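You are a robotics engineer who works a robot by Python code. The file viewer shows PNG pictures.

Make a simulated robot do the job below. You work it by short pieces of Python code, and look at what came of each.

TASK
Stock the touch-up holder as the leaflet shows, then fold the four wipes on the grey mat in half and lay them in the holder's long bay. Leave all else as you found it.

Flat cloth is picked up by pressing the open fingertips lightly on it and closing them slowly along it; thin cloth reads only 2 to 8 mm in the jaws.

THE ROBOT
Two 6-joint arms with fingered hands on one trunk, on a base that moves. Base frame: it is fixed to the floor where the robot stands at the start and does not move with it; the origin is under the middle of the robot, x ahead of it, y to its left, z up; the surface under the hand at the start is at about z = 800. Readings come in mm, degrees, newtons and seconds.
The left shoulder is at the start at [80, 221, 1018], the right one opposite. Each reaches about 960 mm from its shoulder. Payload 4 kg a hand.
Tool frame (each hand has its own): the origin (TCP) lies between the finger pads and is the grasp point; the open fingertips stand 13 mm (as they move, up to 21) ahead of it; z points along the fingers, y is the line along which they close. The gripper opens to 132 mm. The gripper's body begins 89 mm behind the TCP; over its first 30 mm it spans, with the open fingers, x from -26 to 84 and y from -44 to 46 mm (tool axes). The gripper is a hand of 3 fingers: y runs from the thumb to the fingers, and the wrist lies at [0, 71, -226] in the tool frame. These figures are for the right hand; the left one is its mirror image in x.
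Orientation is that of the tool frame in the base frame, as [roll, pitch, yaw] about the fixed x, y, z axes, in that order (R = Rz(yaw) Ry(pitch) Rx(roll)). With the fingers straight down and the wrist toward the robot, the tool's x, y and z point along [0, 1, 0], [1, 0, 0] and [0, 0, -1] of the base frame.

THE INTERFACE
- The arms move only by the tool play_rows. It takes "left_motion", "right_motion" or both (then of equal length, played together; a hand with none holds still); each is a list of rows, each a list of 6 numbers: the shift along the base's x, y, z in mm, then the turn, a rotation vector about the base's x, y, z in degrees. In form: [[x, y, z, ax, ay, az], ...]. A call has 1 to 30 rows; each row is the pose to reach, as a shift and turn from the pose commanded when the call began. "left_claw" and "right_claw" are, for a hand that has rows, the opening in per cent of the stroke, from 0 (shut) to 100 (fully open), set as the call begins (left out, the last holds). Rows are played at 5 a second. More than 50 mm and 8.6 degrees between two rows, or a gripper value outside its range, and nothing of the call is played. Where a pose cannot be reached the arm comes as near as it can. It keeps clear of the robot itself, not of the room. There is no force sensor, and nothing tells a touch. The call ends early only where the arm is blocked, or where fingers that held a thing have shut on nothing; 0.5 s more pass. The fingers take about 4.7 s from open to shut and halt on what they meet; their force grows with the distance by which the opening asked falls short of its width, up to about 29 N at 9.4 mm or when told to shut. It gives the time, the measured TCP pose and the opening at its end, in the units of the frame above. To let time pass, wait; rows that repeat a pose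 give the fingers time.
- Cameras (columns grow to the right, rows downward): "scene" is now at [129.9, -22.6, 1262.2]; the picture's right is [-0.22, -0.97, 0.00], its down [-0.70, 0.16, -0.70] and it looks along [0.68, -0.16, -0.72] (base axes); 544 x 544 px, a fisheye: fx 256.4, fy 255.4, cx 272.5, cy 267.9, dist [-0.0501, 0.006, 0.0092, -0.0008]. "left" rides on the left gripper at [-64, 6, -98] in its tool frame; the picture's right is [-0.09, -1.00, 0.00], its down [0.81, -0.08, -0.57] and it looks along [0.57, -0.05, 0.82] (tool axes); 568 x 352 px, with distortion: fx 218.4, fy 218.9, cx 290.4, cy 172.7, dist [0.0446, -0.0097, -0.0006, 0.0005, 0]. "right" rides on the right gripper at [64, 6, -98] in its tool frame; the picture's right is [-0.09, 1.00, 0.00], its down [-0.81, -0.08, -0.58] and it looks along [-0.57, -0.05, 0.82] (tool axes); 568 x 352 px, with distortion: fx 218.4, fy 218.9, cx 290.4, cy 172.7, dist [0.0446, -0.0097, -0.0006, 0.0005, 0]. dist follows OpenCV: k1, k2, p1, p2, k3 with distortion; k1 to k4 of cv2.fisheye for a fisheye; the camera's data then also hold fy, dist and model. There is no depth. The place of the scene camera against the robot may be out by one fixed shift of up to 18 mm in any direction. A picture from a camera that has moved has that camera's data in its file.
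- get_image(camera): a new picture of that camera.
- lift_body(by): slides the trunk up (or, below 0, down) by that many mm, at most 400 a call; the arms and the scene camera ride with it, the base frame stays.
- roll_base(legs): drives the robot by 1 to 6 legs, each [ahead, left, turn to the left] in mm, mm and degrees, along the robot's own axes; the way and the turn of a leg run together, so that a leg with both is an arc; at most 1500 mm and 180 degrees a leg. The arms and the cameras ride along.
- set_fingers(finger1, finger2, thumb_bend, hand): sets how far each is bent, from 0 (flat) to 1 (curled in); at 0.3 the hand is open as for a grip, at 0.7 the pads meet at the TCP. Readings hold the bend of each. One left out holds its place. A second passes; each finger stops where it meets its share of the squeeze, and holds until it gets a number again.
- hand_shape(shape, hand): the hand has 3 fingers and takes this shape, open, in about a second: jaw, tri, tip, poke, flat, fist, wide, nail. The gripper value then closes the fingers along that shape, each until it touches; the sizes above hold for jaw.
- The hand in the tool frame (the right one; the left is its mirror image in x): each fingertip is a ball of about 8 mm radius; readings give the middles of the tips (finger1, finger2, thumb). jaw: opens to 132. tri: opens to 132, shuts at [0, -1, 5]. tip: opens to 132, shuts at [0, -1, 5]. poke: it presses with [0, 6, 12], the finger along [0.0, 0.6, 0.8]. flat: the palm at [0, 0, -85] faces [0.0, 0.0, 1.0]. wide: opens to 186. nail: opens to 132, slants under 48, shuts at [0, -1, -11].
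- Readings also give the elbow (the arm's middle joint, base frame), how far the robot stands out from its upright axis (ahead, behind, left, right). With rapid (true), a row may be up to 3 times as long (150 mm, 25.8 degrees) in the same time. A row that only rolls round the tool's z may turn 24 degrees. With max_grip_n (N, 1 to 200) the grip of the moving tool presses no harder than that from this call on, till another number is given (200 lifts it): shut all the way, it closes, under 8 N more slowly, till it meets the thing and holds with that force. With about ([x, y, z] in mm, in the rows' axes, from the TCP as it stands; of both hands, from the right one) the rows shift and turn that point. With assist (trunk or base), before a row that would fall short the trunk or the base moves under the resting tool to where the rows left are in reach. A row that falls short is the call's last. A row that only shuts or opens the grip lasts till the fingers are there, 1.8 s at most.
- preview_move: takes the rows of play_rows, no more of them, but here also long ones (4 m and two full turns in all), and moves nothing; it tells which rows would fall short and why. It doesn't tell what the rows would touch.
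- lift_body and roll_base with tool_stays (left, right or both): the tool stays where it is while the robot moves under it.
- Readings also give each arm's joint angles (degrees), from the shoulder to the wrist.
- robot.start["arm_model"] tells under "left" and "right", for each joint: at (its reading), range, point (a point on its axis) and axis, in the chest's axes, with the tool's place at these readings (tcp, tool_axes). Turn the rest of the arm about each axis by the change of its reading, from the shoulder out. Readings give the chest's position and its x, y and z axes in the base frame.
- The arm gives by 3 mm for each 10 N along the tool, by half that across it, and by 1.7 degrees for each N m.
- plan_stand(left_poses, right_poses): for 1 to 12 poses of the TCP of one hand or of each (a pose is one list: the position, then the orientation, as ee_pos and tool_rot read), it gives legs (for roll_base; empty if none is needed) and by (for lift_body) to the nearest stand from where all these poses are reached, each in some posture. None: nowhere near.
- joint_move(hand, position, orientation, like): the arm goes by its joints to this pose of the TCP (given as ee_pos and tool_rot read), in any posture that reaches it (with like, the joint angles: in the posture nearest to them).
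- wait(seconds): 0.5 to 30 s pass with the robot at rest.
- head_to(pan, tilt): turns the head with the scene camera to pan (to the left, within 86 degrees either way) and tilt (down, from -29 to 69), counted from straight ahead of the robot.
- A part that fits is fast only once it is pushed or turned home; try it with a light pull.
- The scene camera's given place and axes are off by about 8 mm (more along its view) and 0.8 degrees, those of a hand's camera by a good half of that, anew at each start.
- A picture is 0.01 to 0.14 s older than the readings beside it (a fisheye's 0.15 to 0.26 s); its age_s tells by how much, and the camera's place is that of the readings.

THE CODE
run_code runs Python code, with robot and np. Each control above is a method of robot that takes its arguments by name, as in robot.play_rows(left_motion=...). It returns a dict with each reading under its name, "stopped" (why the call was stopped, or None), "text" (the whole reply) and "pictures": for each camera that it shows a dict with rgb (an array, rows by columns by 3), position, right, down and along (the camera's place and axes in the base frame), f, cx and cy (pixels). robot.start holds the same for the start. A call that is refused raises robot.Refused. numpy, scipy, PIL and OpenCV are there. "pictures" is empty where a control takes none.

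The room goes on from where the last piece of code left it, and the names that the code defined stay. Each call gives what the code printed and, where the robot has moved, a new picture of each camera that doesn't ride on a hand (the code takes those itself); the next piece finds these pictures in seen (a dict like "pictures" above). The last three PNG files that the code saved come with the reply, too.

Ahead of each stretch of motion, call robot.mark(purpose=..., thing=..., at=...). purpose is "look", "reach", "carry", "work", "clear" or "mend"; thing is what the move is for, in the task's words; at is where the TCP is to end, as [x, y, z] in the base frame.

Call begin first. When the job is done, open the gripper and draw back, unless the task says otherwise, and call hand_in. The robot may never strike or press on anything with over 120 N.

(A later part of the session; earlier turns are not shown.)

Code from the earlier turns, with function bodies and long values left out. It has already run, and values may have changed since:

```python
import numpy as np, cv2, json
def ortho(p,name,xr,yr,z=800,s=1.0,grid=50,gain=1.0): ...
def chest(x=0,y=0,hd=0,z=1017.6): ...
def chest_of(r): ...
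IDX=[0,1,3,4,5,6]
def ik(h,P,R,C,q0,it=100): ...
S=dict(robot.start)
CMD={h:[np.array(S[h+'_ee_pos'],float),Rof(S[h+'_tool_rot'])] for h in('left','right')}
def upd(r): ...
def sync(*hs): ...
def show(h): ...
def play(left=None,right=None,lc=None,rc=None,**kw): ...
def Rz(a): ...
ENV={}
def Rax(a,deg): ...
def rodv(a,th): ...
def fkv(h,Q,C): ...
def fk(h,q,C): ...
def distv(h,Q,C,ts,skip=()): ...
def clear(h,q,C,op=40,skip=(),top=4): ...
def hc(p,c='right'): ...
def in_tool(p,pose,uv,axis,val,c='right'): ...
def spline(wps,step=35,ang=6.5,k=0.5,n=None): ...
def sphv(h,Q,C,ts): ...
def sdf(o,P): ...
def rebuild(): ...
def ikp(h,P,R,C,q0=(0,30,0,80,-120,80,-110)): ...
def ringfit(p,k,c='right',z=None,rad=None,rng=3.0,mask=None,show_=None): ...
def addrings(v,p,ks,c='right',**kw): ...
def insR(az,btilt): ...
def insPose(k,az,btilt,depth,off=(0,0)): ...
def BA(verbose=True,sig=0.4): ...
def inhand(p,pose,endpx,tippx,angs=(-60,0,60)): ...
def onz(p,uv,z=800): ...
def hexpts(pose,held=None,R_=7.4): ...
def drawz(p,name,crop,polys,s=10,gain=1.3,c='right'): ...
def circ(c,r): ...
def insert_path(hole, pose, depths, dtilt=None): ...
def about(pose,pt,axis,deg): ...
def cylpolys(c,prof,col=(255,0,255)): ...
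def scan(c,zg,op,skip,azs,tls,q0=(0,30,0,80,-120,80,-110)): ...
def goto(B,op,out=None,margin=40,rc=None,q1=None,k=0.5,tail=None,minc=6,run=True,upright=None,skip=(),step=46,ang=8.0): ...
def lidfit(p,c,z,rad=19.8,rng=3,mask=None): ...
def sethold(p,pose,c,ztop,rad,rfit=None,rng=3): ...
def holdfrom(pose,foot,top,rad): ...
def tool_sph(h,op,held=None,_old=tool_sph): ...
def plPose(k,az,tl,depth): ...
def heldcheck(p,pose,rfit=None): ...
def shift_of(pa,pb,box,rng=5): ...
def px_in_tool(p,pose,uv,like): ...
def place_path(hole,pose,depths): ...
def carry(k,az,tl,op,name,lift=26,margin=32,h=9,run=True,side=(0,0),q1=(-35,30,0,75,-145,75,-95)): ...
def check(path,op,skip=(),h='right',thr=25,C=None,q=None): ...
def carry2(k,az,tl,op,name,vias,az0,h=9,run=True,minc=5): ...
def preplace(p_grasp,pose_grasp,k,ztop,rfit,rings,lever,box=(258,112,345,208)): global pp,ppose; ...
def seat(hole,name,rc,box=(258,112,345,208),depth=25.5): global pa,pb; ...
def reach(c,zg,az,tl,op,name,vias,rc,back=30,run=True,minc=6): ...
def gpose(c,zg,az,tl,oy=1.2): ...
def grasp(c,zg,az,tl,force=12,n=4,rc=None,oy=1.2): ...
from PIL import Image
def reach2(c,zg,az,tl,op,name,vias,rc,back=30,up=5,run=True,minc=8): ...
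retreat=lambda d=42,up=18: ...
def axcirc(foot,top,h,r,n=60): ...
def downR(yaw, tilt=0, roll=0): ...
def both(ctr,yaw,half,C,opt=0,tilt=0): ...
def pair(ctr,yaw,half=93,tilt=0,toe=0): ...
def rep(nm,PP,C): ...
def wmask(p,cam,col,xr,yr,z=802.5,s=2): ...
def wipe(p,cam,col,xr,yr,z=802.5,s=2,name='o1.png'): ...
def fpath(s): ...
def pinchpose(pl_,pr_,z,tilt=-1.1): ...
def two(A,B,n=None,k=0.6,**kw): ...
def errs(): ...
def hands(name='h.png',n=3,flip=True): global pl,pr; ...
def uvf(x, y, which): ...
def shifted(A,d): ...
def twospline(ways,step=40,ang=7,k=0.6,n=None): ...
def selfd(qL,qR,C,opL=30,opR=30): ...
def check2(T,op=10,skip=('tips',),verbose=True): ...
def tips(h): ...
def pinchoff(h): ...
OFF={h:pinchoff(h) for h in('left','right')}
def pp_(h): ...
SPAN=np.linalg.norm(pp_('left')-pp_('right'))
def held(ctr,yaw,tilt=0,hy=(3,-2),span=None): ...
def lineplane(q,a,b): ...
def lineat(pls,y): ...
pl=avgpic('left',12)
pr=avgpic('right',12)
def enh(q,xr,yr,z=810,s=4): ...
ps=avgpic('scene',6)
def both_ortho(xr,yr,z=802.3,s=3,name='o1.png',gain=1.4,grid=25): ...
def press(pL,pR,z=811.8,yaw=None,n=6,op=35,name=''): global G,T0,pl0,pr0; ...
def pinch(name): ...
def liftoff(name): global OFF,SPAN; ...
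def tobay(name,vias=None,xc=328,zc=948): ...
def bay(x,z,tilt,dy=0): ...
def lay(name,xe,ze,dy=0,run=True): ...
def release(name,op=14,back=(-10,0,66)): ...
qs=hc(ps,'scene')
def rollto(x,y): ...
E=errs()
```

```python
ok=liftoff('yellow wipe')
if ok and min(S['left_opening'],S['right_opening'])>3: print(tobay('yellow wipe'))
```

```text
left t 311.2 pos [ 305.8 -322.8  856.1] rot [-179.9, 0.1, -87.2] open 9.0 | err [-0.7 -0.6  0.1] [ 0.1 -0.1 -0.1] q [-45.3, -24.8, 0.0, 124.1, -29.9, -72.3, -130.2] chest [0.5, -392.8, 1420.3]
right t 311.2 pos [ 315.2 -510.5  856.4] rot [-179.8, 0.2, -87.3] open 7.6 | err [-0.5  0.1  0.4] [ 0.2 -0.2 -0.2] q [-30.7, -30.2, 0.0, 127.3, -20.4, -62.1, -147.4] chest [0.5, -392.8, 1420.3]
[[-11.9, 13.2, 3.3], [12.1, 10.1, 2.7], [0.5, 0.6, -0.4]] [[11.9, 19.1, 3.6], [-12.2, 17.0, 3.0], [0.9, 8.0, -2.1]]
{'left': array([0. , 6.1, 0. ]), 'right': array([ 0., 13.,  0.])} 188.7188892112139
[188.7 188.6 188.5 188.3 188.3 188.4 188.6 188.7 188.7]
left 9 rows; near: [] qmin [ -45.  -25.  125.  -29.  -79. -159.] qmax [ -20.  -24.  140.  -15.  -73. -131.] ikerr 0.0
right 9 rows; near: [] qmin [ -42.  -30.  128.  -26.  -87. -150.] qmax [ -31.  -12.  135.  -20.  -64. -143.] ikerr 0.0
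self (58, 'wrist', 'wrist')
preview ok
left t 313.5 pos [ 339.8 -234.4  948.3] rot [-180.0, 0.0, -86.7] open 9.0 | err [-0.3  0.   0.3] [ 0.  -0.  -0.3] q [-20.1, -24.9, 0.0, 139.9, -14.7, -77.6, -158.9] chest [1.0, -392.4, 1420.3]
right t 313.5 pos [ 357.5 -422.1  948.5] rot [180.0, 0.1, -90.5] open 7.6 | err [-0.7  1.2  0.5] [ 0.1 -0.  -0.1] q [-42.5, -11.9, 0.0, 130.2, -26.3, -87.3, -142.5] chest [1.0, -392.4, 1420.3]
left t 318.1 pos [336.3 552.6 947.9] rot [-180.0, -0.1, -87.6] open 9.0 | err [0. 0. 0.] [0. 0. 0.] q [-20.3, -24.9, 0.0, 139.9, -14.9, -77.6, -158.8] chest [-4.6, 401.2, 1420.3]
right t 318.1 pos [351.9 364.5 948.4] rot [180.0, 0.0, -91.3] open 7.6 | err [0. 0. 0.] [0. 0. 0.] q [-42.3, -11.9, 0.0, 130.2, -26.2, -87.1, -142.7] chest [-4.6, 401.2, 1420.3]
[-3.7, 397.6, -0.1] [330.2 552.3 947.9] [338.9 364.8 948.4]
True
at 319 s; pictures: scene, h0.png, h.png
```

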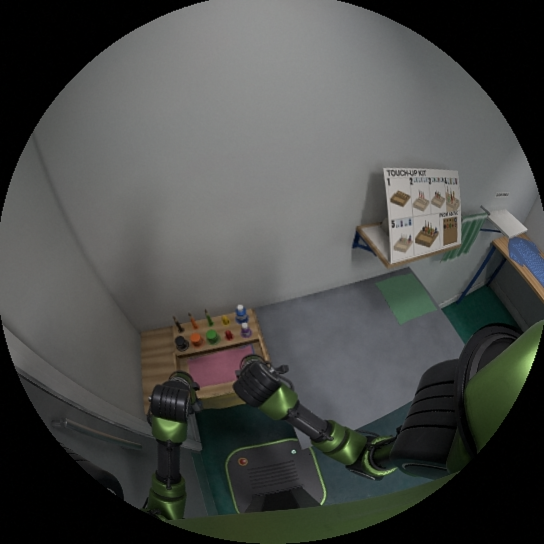

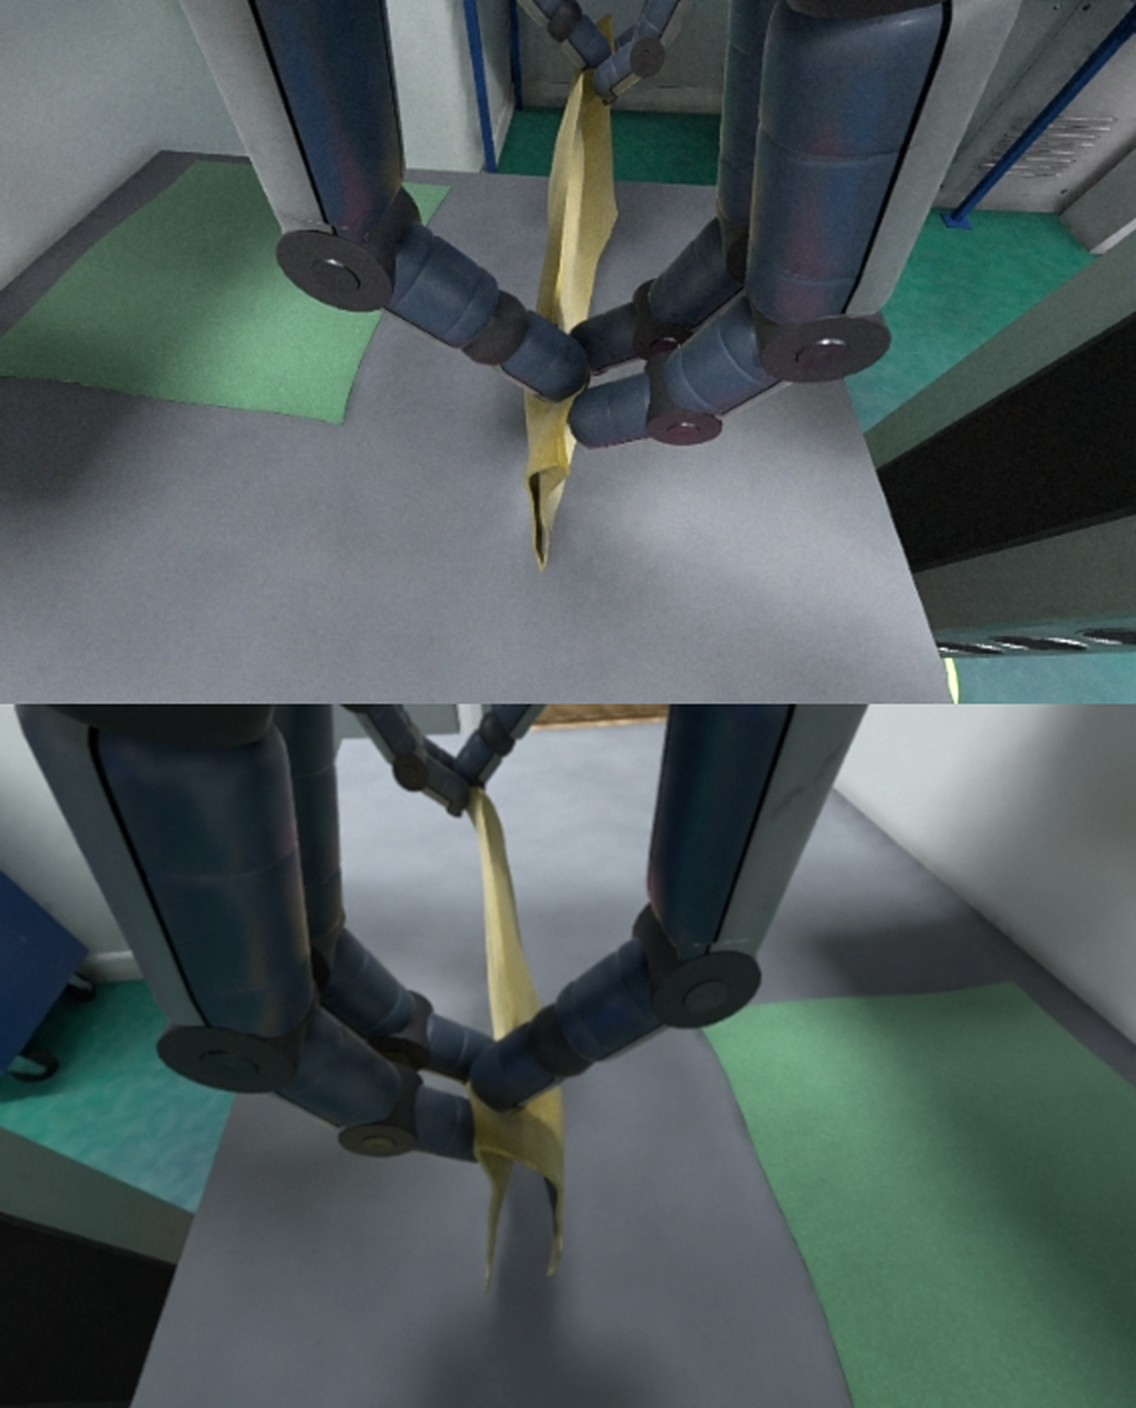

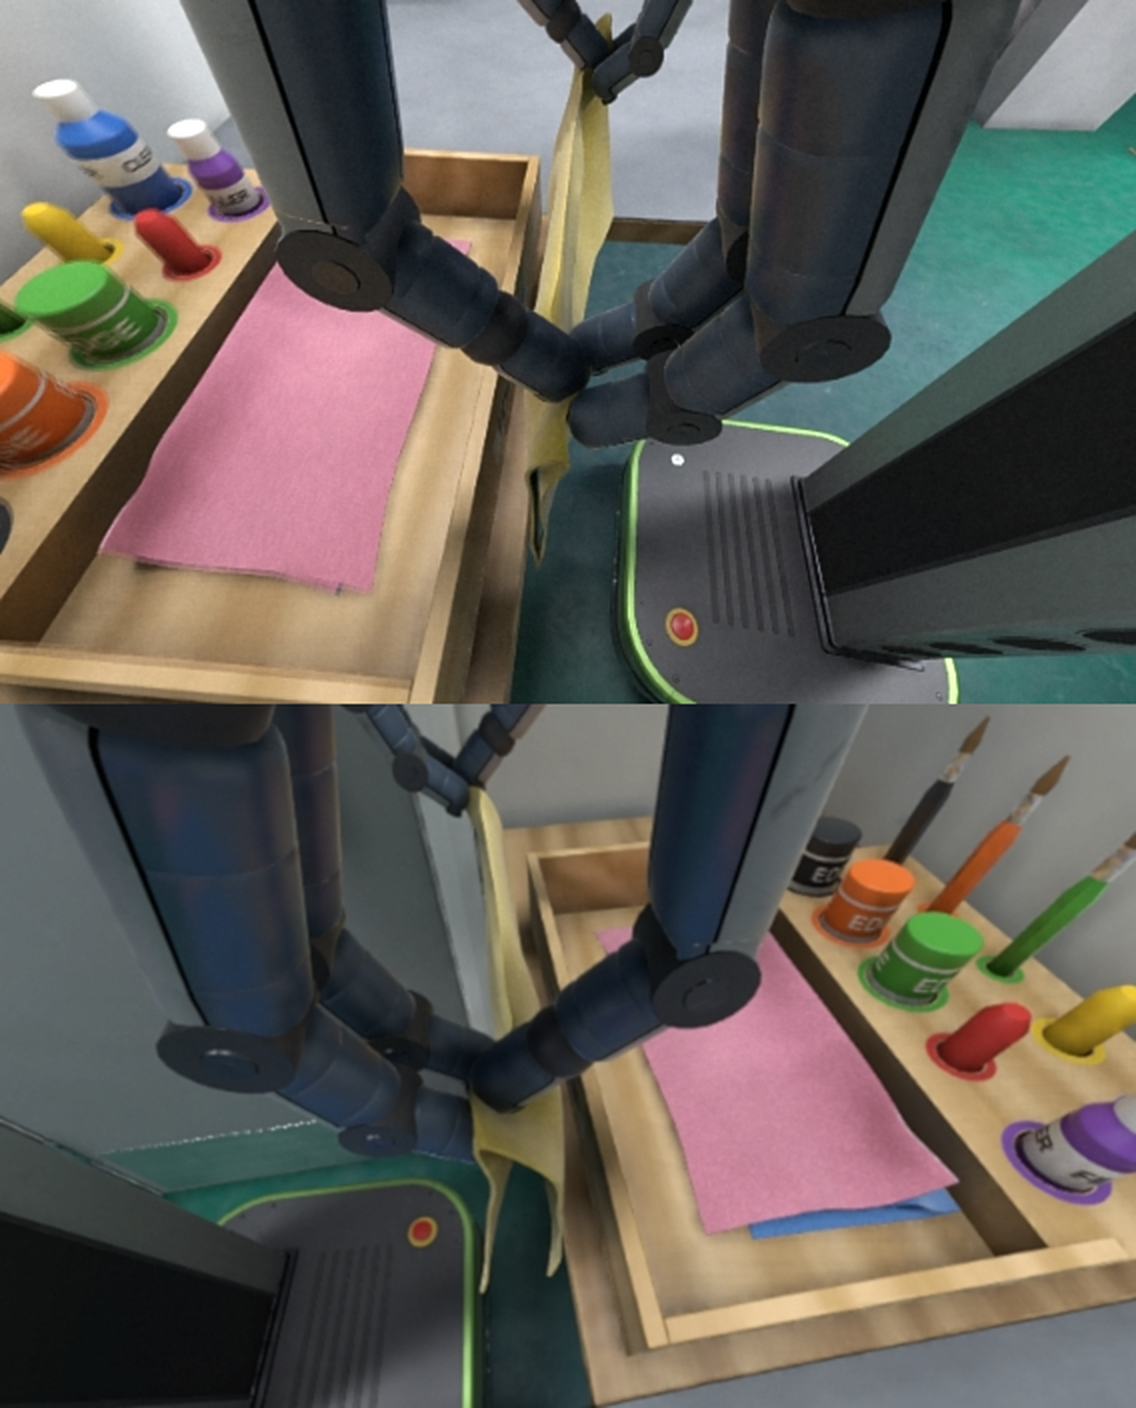

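```python
print('NL',onz(hc(pl,'left'),uvf(413,682,'left'),859),'NR',onz(hc(pr,'right'),uvf(666,1319,'right'),859))
lay('yellow wipe',511,839,dy=-1)
```

```text
NL [[375.2 621.7 859. ]] NR [[392.2 309.8 859. ]]
[[343.0, 366.0, 940.0], [349.0, 368.0, 929.0], [358.0, 370.0, 917.0], [372.0, 372.0, 905.0], [391.0, 372.0, 897.0], [411.0, 373.0, 892.0], [432.0, 374.0, 886.0], [452.0, 375.0, 878.0], [468.0, 376.0, 866.0], [482.0, 377.0, 855.0], [496.0, 377.0, 847.0], [507.0, 378.0, 842.0], [516.0, 378.0, 839.0]]
left 13 rows; near: [(4, 23, 'hfront', 'f2'), (5, 23, 'hfront', 'f1'), (12, 24, 'hblock', 'thumb')] qmin [ -20.  -26.  106.  -18.  -75. -159.] qmax [ -11.  -10.  138.  -15.  -43. -158.] ikerr 0.0
right 13 rows; near: [(4, 24, 'hfront', 'f1'), (12, 18, 'hblock', 'thumb')] qmin [ -42.  -13.   95.  -35.  -85. -142.] qmax [ -32.    0.  129.  -27.  -51. -136.] ikerr 0.0
self (56, 'wrist', 'wrist')
preview ok
left t 321.7 pos [511.7 564.2 840.5] rot [-165.2, 0.0, -86.9] open 9.0 | err [-0.6 -2.8 -0.1] [-0.   0.2  0.1] q [-10.9, -10.2, 0.0, 106.0, -17.1, -43.0, -159.1] chest [-3.7, 397.7, 1420.3]
right t 321.7 pos [528.  376.3 842.7] rot [-165.0, 0.1, -91.2] open 7.6 | err [-0.2 -1.7  0.3] [ 0.1 -0.  -0.2] q [-32.0, 0.3, 0.0, 95.6, -34.7, -51.2, -136.1] chest [-3.7, 397.7, 1420.3]
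at 322 s; pictures: scene, h.png
```

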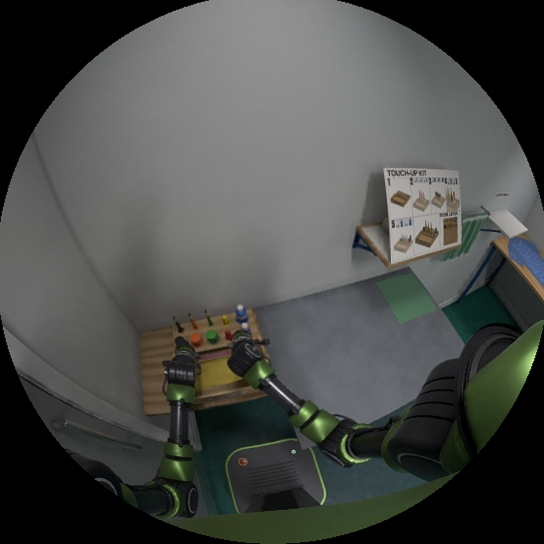

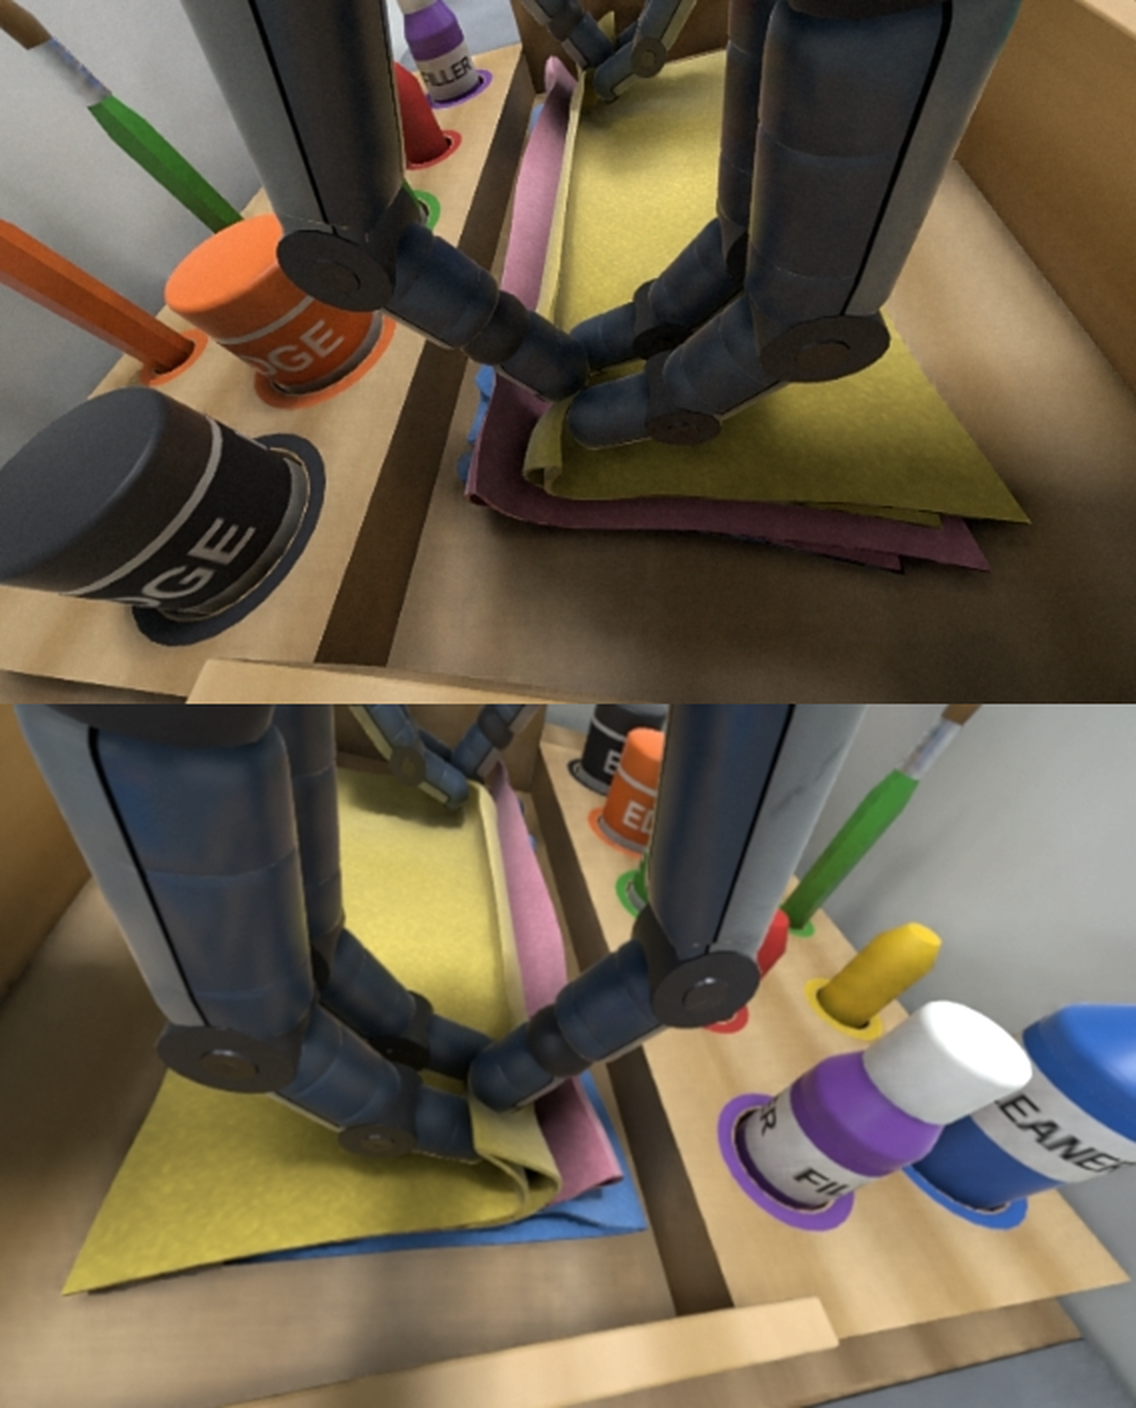

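```python
def release(name,op=14,back=(-10,0,66),push=9):
    A={h:CMD[h] for h in('left','right')}
    robot.mark(purpose='clear',thing=name,at=list(map(float,A['right'][0]+back)))
    r=play(left=[A['left']],right=[A['right']],lc=op,rc=op); show('left'); show('right')
    B={h:(A[h][0]+back,Rax(np.array([0,1,0.]),8)@A[h][1]) for h in A}
    T=twospline([A,shifted(A,(push*.7,0,9)),shifted(A,(push,0,26)),B],step=20,k=0.7)
    if check2(T,op=20,skip=('tips','side','hfloor')): r=play(left=T['left'],right=T['right'])
    hands(n=3)
release('yellow wipe')
both_ortho((370,580),(310,630),z=818,s=4,grid=50)
```

```text
left t 322.9 pos [512.5 565.1 840.8] rot [-165.1, 0.0, -86.9] open 18.4 | err [ 0.2 -1.9  0.2] [-0.   0.1  0.1] q [-10.7, -10.1, 0.0, 105.9, -17.0, -43.0, -159.3] chest [-3.5, 397.7, 1420.3]
right t 322.9 pos [528.1 375.7 842.3] rot [-165.0, 0.0, -91.2] open 18.7 | err [-0.1 -2.3 -0.1] [ 0.  -0.  -0.2] q [-31.9, 0.3, 0.0, 95.6, -34.8, -51.2, -136.2] chest [-3.5, 397.7, 1420.3]
left 6 rows; near: [(0, 18, 'hblock', 'thumb'), (1, 21, 'hblock', 'thumb')] qmin [ -10.  -10.  106.  -16.  -64. -167.] qmax [ -10.   -6.  115.  -11.  -43. -160.] ikerr 0.0
right 6 rows; near: [(0, 13, 'hblock', 'thumb'), (1, 19, 'hblock', 'thumb')] qmin [ -32.    1.   95.  -34.  -68. -148.] qmax [ -31.    4.  105.  -24.  -52. -137.] ikerr 0.0
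self (51, 'wrist', 'wrist')
preview ok
at 325 s; pictures: scene, h.png, o1.png
```

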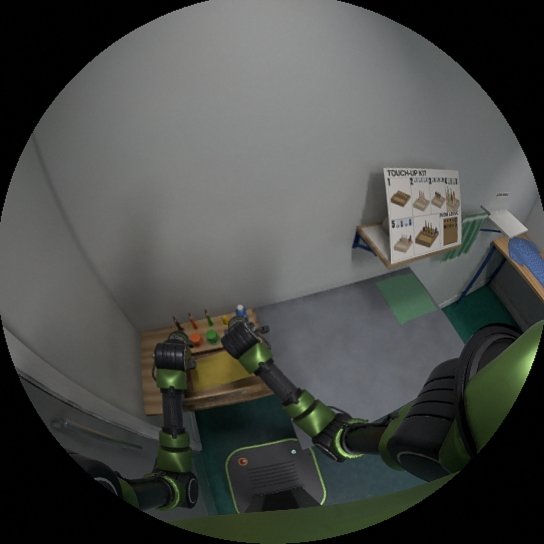

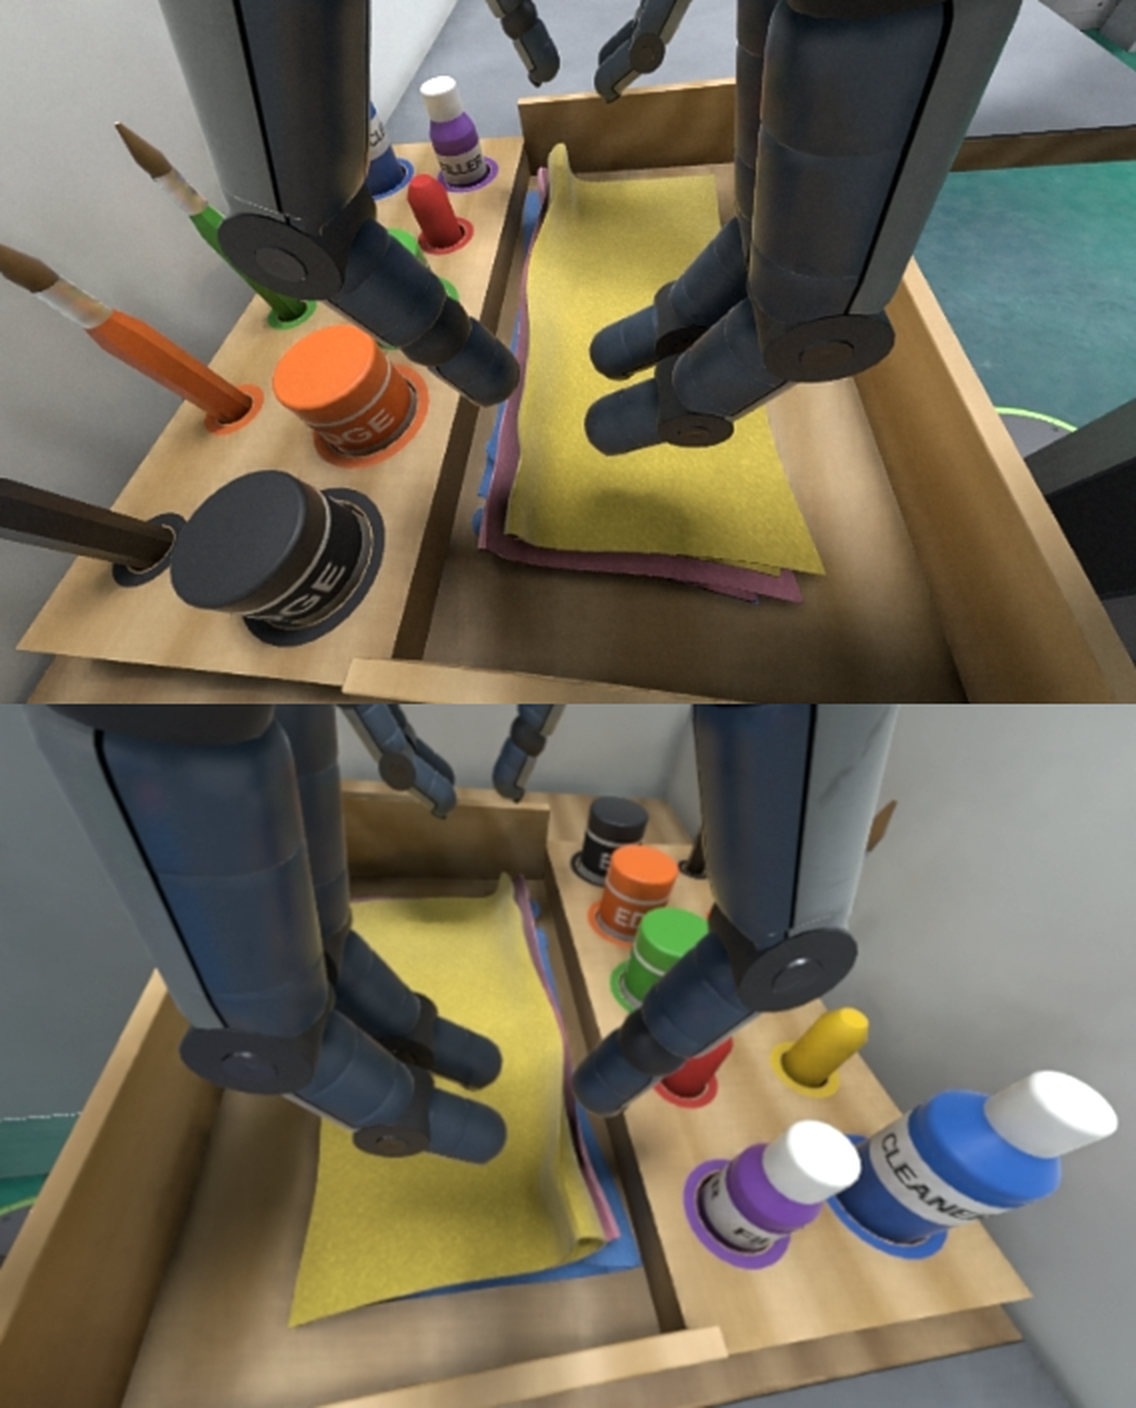

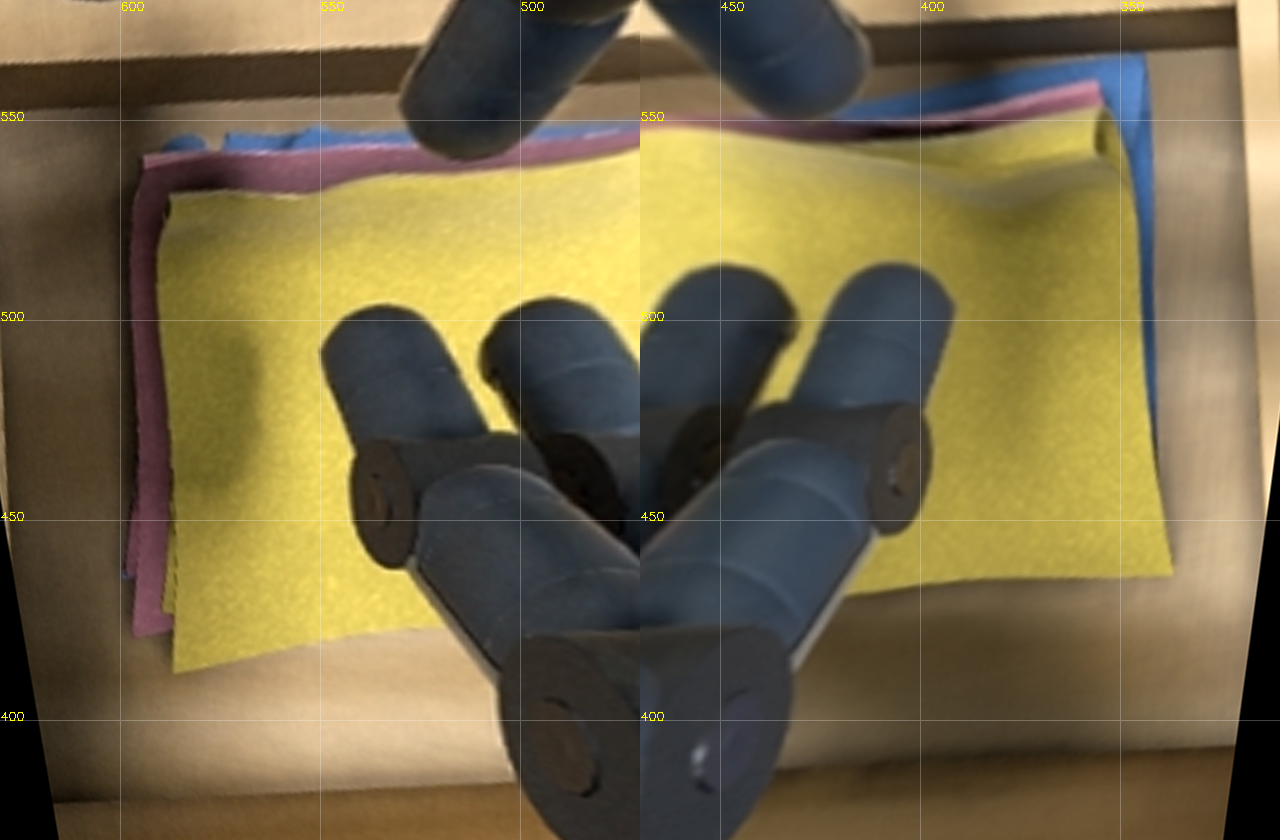

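```python
import inspect
print({k:v for k,v in S.items() if k not in('text','pictures')})
print(OFF,SPAN)
p=robot.get_image(camera='scene'); ps=p['pictures']['scene']
Image.fromarray(ps['rgb']).resize((1088,1088),Image.LANCZOS).save('s.png')
```

```text
{'stopped': None, 't': 324.5, 'left_ee_pos': [502.2, 564.9, 906.6], 'left_tool_rot': [-172.9, 0.3, -87.0], 'left_opening': 18.0, 'left_shape': 'jaw', 'left_bend': [0.64, 0.64, 0.65], 'left_fingertips': [[-11.9, 17.6, 5.8], [11.8, 17.1, 5.1], [0.4, -17.9, 3.3]], 'left_joint angles': [-10.1, -6.1, 0.0, 115.7, -11.2, -63.7, -166.0], 'left_elbow': [73.0, 618.0, 1044.0], 'right_ee_pos': [518.2, 376.0, 908.5], 'right_tool_rot': [-173.1, -0.1, -91.1], 'right_opening': 19.1, 'right_shape': 'jaw', 'right_bend': [0.65, 0.64, 0.64], 'right_fingertips': [[13.1, 16.7, 5.7], [-12.7, 16.6, 5.7], [-0.2, -19.4, 4.0]], 'right_joint angles': [-30.5, 4.0, 0.0, 105.0, -24.3, -68.4, -148.0], 'right_elbow': [129.0, 208.9, 1049.0], 'trunk travel left (down, up)': [-673.0, 167.0], 'robot x, y, heading': [-3.7, 397.2, -0.1], 'stands out': [580.0, 290.0, 300.0, 320.0], 'chest position': [-3.2, 397.7, 1420.3], 'chest axes': [[1.0, -0.0038, -0.0018], [0.0038, 1.0, -0.0003], [0.0018, 0.0003, 1.0]], 'head pan, tilt': [-12.9, 45.7], 'arm_model': {'left': {'at': [0.03, -37.6, 0.0, 125.05, 0.07, -70.23, 0.09], 'range': [[-107.0, 107.0], [-66.0, 124.0], [0.0, 0.0], [2.0, 147.0], [-164.0, 164.0], [-115.0, 115.0], [-172.0, 172.0]], 'point': [[78.3, 220.9, 103.9], [78.5, 220.9, 0.2], [10.0, 220.8, -89.0], [-119.7, 220.8, -320.3], [-12.0, 220.8, -362.9], [220.3, 220.9, -372.9], [241.2, 220.9, -439.7]], 'axis': [[-0.0015, 0.0, 1.0], [0.0005, -1.0, 0.0], [0.0, 0.0, 0.0], [0.0005, -1.0, 0.0], [-0.9991, -0.0005, 0.0429], [0.0006, -1.0, 0.0013], [-0.2975, 0.001, 0.9547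]], 'slides': [False, False, False, False, False, False, False], 'tcp': [372.0, 220.9, -554.3], 'tool_axes': [[-0.002, 1.0, -0.0017], [0.5401, 0.0025, 0.8416], [0.8416, 0.0008, -0.5401]]}, 'right': {'at': [1.32, 78.52, 0.0, 130.32, 0.89, 111.16, -0.65], 'range': [[-107.0, 107.0], [-66.0, 124.0], [0.0, 0.0], [2.0, 147.0], [-164.0, 164.0], [-115.0, 115.0], [-172.0, 172.0]], 'point': [[78.3, -220.8, 103.9], [78.5, -220.8, 0.3], [188.8, -223.3, -22.0], [453.5, -229.4, -36.6], [433.8, -229.0, 77.5], [321.3, -226.4, 281.1], [276.4, -226.4, 227.4]], 'axis': [[0.0015, 0.0, -1.0], [-0.0231, -0.9997, 0.0], [0.0, 0.0, 0.0], [-0.0231, -0.9997, 0.0], [-0.4836, 0.0112, 0.8752], [-0.0094, -0.9999, 0.0076], [-0.6416, 0.0002, -0.767]], 'slides': [False, False, False, False, False, False, False], 'tcp': [250.9, -226.4, 55.4], 'tool_axes': [[0.0007, 1.0, -0.0003], [1.0, -0.0007, 0.0015], [0.0015, -0.0003, -1.0]]}}, "right joints allow a turn about the tool's z of": [80.0, -20.0], "left joints allow a turn about the tool's z of": [0.0, -90.0], 'stopped in row 5 (right hand)': 'the held thing left the tool; the commanded pose is now the measured one', 'stopped in row 7 (left hand)': 'the held thing left the tool; the commanded pose is now the measured one'}
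{'left': array([0. , 6.1, 0. ]), 'right': array([ 0., 13.,  0.])} 188.7188892112139
at 325 s; pictures: s.png
```

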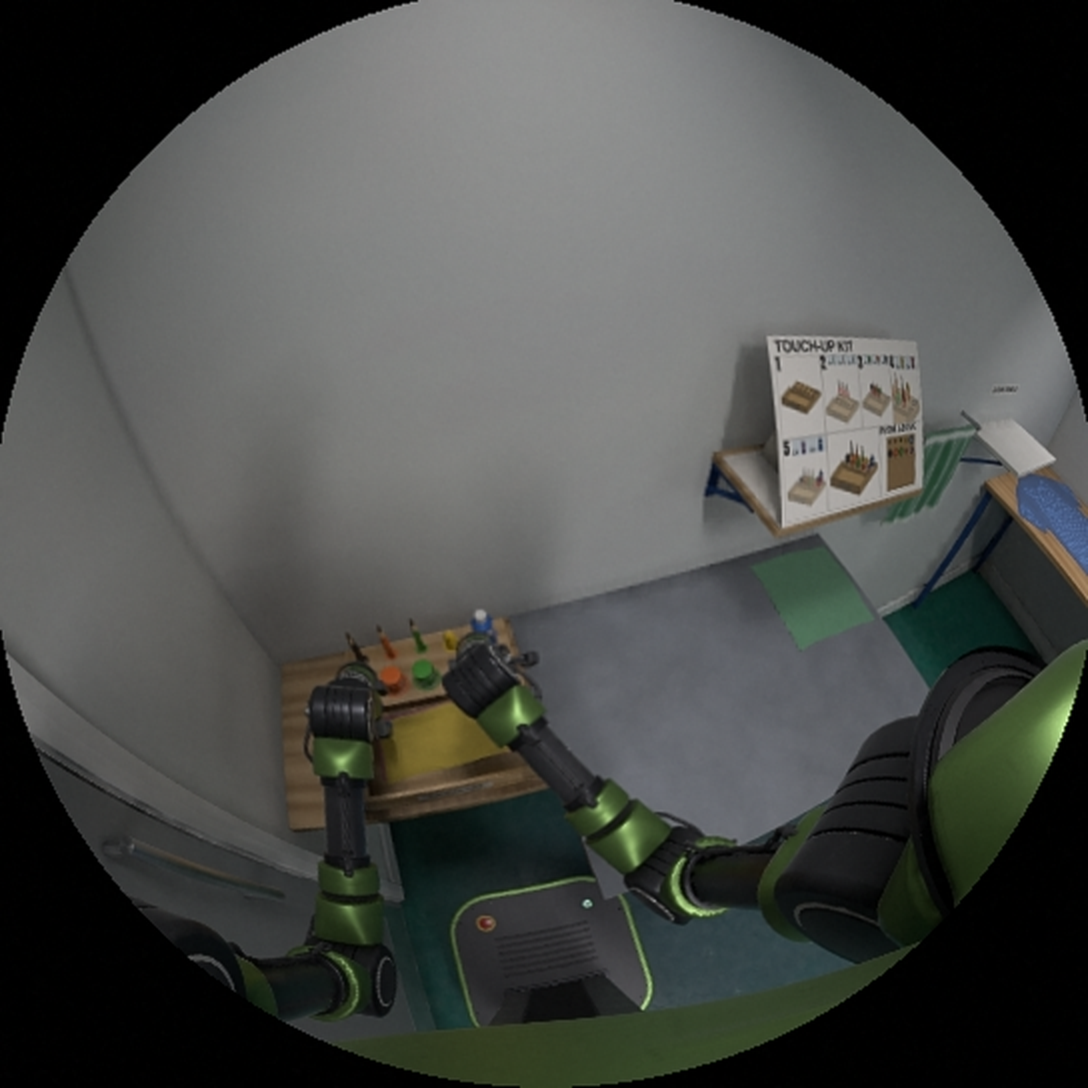

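```python
for k,v in ENV.items(): print(k,v)
C0=chest_of(S)
qL=np.array(S['left_joint angles']);qR=np.array(S['right_joint angles'])
for y in np.arange(400,-460,-100):
    C=(C0[0]+[-9,y-397,0],C0[1])
    print(y,clear('left',qL,C,18,(),2),clear('right',qR,C,18,(),2))
Cg=(C0[0]+[-9,-797,0],C0[1])
for x,z,t in [(602,812,0),(602,825,0),(602,840,0),(602,856,0),(580,850,0),(560,860,0),(540,880,0),(500,900,0),(480,930,0),(602,840,8),(602,860,10)]:
    P=pair((x,-400,z),1,half=92,tilt=t)
    o=[]
    for h,q in(('left',qL),('right',qR)):
        qq,e=ik(h,*P[h],Cg,q); o.append((np.round(qq[IDX]).tolist(),round(e,1),clear(h,qq,Cg,46,('tips','mat'),2)))
    print(x,z,t,o)
```

```text
mat ('box', 'mat', array([ 457.1, -128.8,  786.4]), array([300., 418.,  15.]), array([[ 1. , -0.1,  0. ],
       [ 0.1,  1. ,  0. ],
       [ 0. ,  0. ,  1. ]]))
side ('box', 'side', array([533.8, 539.1, 779.4]), array([187., 245.,  15.]), array([[ 1. , -0.1,  0. ],
       [ 0.1,  1. ,  0. ],
       [ 0. ,  0. ,  1. ]]))
wall ('box', 'wall', array([ 856.5, -107. , 1000. ]), array([ 100., 2000., 1000.]), array([[ 1. , -0.1,  0. ],
       [ 0.1,  1. ,  0. ],
       [ 0. ,  0. ,  1. ]]))
lwall ('box', 'lwall', array([ 300.,  885., 1000.]), array([1000.,  100., 1000.]), array([[1., 0., 0.],
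       [0., 1., 0.],
       [0., 0., 1.]]))
shelf ('box', 'shelf', array([ 670.3, -340.9, 1270.9]), array([110., 238., 150.]), array([[ 1. , -0.1,  0. ],
       [ 0.1,  1. ,  0. ],
       [ 0. ,  0. ,  1. ]]))
br1 ('box', 'br1', array([ 753.3, -113.8, 1076.4]), array([ 5., 15., 45.]), array([[ 1. , -0.1,  0. ],
       [ 0.1,  1. ,  0. ],
       [ 0. ,  0. ,  1. ]]))
br2 ('box', 'br2', array([ 774.2, -518.2, 1076.4]), array([ 5., 15., 45.]), array([[ 1. , -0.1,  0. ],
       [ 0.1,  1. ,  0. ],
       [ 0. ,  0. ,  1. ]]))
hfront ('box', 'hfront', array([377.8, 467. , 827. ]), array([  3.8, 166. ,  32.5]), array([[ 1., -0.,  0.],
       [ 0.,  1.,  0.],
       [ 0.,  0.,  1.]]))
hright ('box', 'hright', array([476. , 309.5, 827. ]), array([96. ,  4. , 32.5]), array([[ 1., -0.,  0.],
       [ 0.,  1.,  0.],
       [ 0.,  0.,  1.]]))
hleft ('box', 'hleft', array([461. , 633.5, 827. ]), array([96. ,  4. , 32.5]), array([[ 1., -0.,  0.],
       [ 0.,  1.,  0.],
       [ 0.,  0.,  1.]]))
hblock ('box', 'hblock', array([634. , 479.5, 815. ]), array([ 70. , 164. ,  20.7]), array([[ 1., -0.,  0.],
       [ 0.,  1.,  0.],
       [ 0.,  0.,  1.]]))
br1b ('cap', 'br1b', array([ 750.3, -113.9, 1048.4]), array([ 636.5, -119.8, 1108.4]), 10)
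br1c ('cap', 'br1c', array([ 750.3, -113.9, 1112.4]), array([ 591.5, -122.1, 1112.4]), 11)
br2b ('cap', 'br2b', array([ 771.2, -518.4, 1048.4]), array([ 657.4, -524.3, 1108.4]), 10)
br2c ('cap', 'br2c', array([ 771.2, -518.4, 1112.4]), array([ 612.4, -526.6, 1112.4]), 11)
kbrush ('cyl', 'kbrush', array([666.6, 611.4]), 9, 836, 938)
obrush ('cyl', 'obrush', array([669.6, 549.7]), 9, 836, 938)
gbrush ('cyl', 'gbrush', array([673.1, 487.7]), 9, 836, 938)
kpot_in ('cyl', 'kpot_in', array([596.4, 607.9]), 20, 836, 875)
opot_in ('cyl', 'opot_in', array([599.5, 545.9]), 20, 836, 875)
gpot_in ('cyl', 'gpot_in', array([602.7, 484.2]), 20, 836, 875)
ycr_in ('cyl', 'ycr_in', array([669.2, 426.5]), 10.5, 836, 875)
rcr_in ('cyl', 'rcr_in', array([600.9, 423.1]), 10.5, 836, 875)
bbot_in ('cyl', 'bbot_in', array([672.2, 361.6]), 19.5, 836, 888)
bbot_in2 ('cyl', 'bbot_in2', array([672.2, 361.6]), 11, 836, 912)
pbot_in ('cyl', 'pbot_in', array([604.2, 357.8]), 15, 836, 868)
pbot_in2 ('cyl', 'pbot_in2', array([604.2, 357.8]), 11, 836, 893)
bar ('cyl', 'bar', array([200, 745]), 18, 900, 1300)
hfloor ('box', 'hfloor', array([473., 472., 800.]), array([ 95., 160.,   8.]), array([[ 1., -0.,  0.],
       [ 0.,  1.,  0.],
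       [ 0.,  0.,  1.]]))
400 [(57, 'hleft', 'f1'), (70, 'opot_in', 'thumb')] [(59, 'hright', 'f1'), (60, 'pbot_in2', 'thumb')]
300 [(71, 'gpot_in', 'thumb'), (79, 'hblock', 'thumb')] [(37, 'hright', 'f2'), (82, 'hblock', 'thumb')]
200 [(50, 'hright', 'f2'), (71, 'pbot_in2', 'thumb')] [(92, 'mat', 'f2'), (114, 'hright', 'f2')]
100 [(40, 'hright', 'f1'), (85, 'hfront', 'f1')] [(92, 'mat', 'f2'), (155, 'shelf', 'cam')]
0 [(90, 'mat', 'f2'), (124, 'hright', 'f1')] [(92, 'mat', 'f2'), (96, 'shelf', 'hand')]
-100 [(90, 'mat', 'f2'), (172, 'shelf', 'lug')] [(61, 'shelf', 'hand'), (79, 'br1c', 'palm')]
-200 [(90, 'mat', 'f2'), (98, 'shelf', 'hand')] [(65, 'shelf', 'hand'), (92, 'mat', 'f2')]
-300 [(75, 'shelf', 'hand'), (90, 'mat', 'f2')] [(69, 'shelf', 'hand'), (92, 'mat', 'f2')]
-400 [(79, 'shelf', 'hand'), (90, 'mat', 'f2')] [(73, 'shelf', 'hand'), (92, 'mat', 'f2')]
602 812 0 [([-16.0, 16.0, 75.0, -13.0, -53.0, -159.0], np.float64(0.0), [(42, 'shelf', 'wrist'), (106, 'wall', 'thumb')]), ([-15.0, 16.0, 74.0, -12.0, -52.0, -162.0], np.float64(0.0), [(46, 'shelf', 'wrist'), (52, 'br2c', 'wrist')])]
602 825 0 [([-16.0, 16.0, 78.0, -13.0, -55.0, -159.0], np.float64(0.0), [(30, 'shelf', 'wrist'), (106, 'wall', 'thumb')]), ([-15.0, 16.0, 77.0, -11.0, -54.0, -162.0], np.float64(0.0), [(34, 'shelf', 'wrist'), (43, 'br2c', 'wrist')])]
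602 840 0 [([-16.0, 15.0, 80.0, -13.0, -58.0, -160.0], np.float64(0.1), [(16, 'shelf', 'wrist'), (106, 'wall', 'thumb')]), ([-15.0, 16.0, 79.0, -11.0, -57.0, -163.0], np.float64(0.0), [(21, 'shelf', 'wrist'), (35, 'br2c', 'wrist')])]
602 856 0 [([-16.0, 15.0, 83.0, -12.0, -60.0, -161.0], np.float64(0.0), [(2, 'shelf', 'wrist'), (106, 'wall', 'thumb')]), ([-15.0, 16.0, 82.0, -11.0, -59.0, -164.0], np.float64(0.0), [(8, 'shelf', 'wrist'), (29, 'br2c', 'wrist')])]
580 850 0 [([-16.0, 12.0, 87.0, -13.0, -61.0, -160.0], np.float64(0.0), [(20, 'shelf', 'wrist'), (128, 'wall', 'thumb')]), ([-16.0, 13.0, 86.0, -11.0, -60.0, -163.0], np.float64(0.0), [(28, 'shelf', 'wrist'), (51, 'br2c', 'wrist')])]
560 860 0 [([-17.0, 9.0, 92.0, -13.0, -63.0, -160.0], np.float64(0.0), [(31, 'shelf', 'wrist'), (139, 'br1c', 'wrist')]), ([-17.0, 10.0, 91.0, -11.0, -63.0, -163.0], np.float64(0.0), [(41, 'shelf', 'wrist'), (68, 'br2c', 'wrist')])]
540 880 0 [([-18.0, 7.0, 99.0, -13.0, -67.0, -160.0], np.float64(0.0), [(45, 'shelf', 'wrist'), (149, 'br1c', 'wrist')]), ([-18.0, 7.0, 98.0, -11.0, -67.0, -163.0], np.float64(0.0), [(53, 'shelf', 'wrist2'), (75, 'br2c', 'wrist2')])]
500 900 0 [([-20.0, 2.0, 108.0, -14.0, -72.0, -159.0], np.float64(0.0), [(66, 'shelf', 'wrist2'), (160, 'br1c', 'cam')]), ([-19.0, 2.0, 107.0, -12.0, -71.0, -162.0], np.float64(0.0), [(72, 'shelf', 'wrist2'), (96, 'br2c', 'hand')])]
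480 930 0 [([-21.0, 0.0, 115.0, -14.0, -77.0, -160.0], np.float64(0.0), [(66, 'shelf', 'hand'), (157, 'br1c', 'cam')]), ([-20.0, 1.0, 114.0, -13.0, -77.0, -162.0], np.float64(0.0), [(72, 'shelf', 'hand'), (97, 'br2c', 'palm')])]
602 840 8 [([-17.0, 11.0, 85.0, -17.0, -50.0, -157.0], np.float64(0.0), [(40, 'shelf', 'wrist'), (113, 'wall', 'thumb')]), ([-16.0, 11.0, 84.0, -15.0, -49.0, -160.0], np.float64(0.0), [(48, 'shelf', 'wrist'), (67, 'br2c', 'wrist')])]
602 860 10 [([-17.0, 10.0, 89.0, -18.0, -51.0, -157.0], np.float64(0.0), [(35, 'shelf', 'wrist'), (114, 'wall', 'thumb')]), ([-17.0, 10.0, 88.0, -15.0, -50.0, -160.0], np.float64(0.0), [(44, 'shelf', 'wrist'), (68, 'br2c', 'wrist')])]
at 325 s; pictures: none, as the robot has not moved
```

```python
ps_old=ps
robot.mark(purpose='reach',thing='green wipe',at=[602.,-492.,812.])
rollto(-13,-400)
show('left'); show('right')
ps=robot.get_image(camera='scene')['pictures']['scene']
hands(n=3)
both_ortho((440,780),(-570,-230),s=3)
```

```text
[-10.8, -385.1, 0.7] [-7.7, -385.4, 1420.3]
left t 328.9 pos [ 495.1 -210.4  906.5] rot [-172.9, 0.3, -86.0] open 18.0 | err [0. 0. 0.] [0. 0. 0.] q [-10.1, -6.1, 0.0, 115.7, -11.2, -63.7, -166.0] chest [-7.7, -385.4, 1420.3]
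right t 328.9 pos [ 514.  -399.1  908.3] rot [-173.0, -0.1, -90.2] open 19.1 | err [0. 0. 0.] [0. 0. 0.] q [-30.5, 4.0, 0.0, 105.0, -24.3, -68.4, -148.0] chest [-7.7, -385.4, 1420.3]
at 329 s; pictures: scene, h.png, o1.png
```

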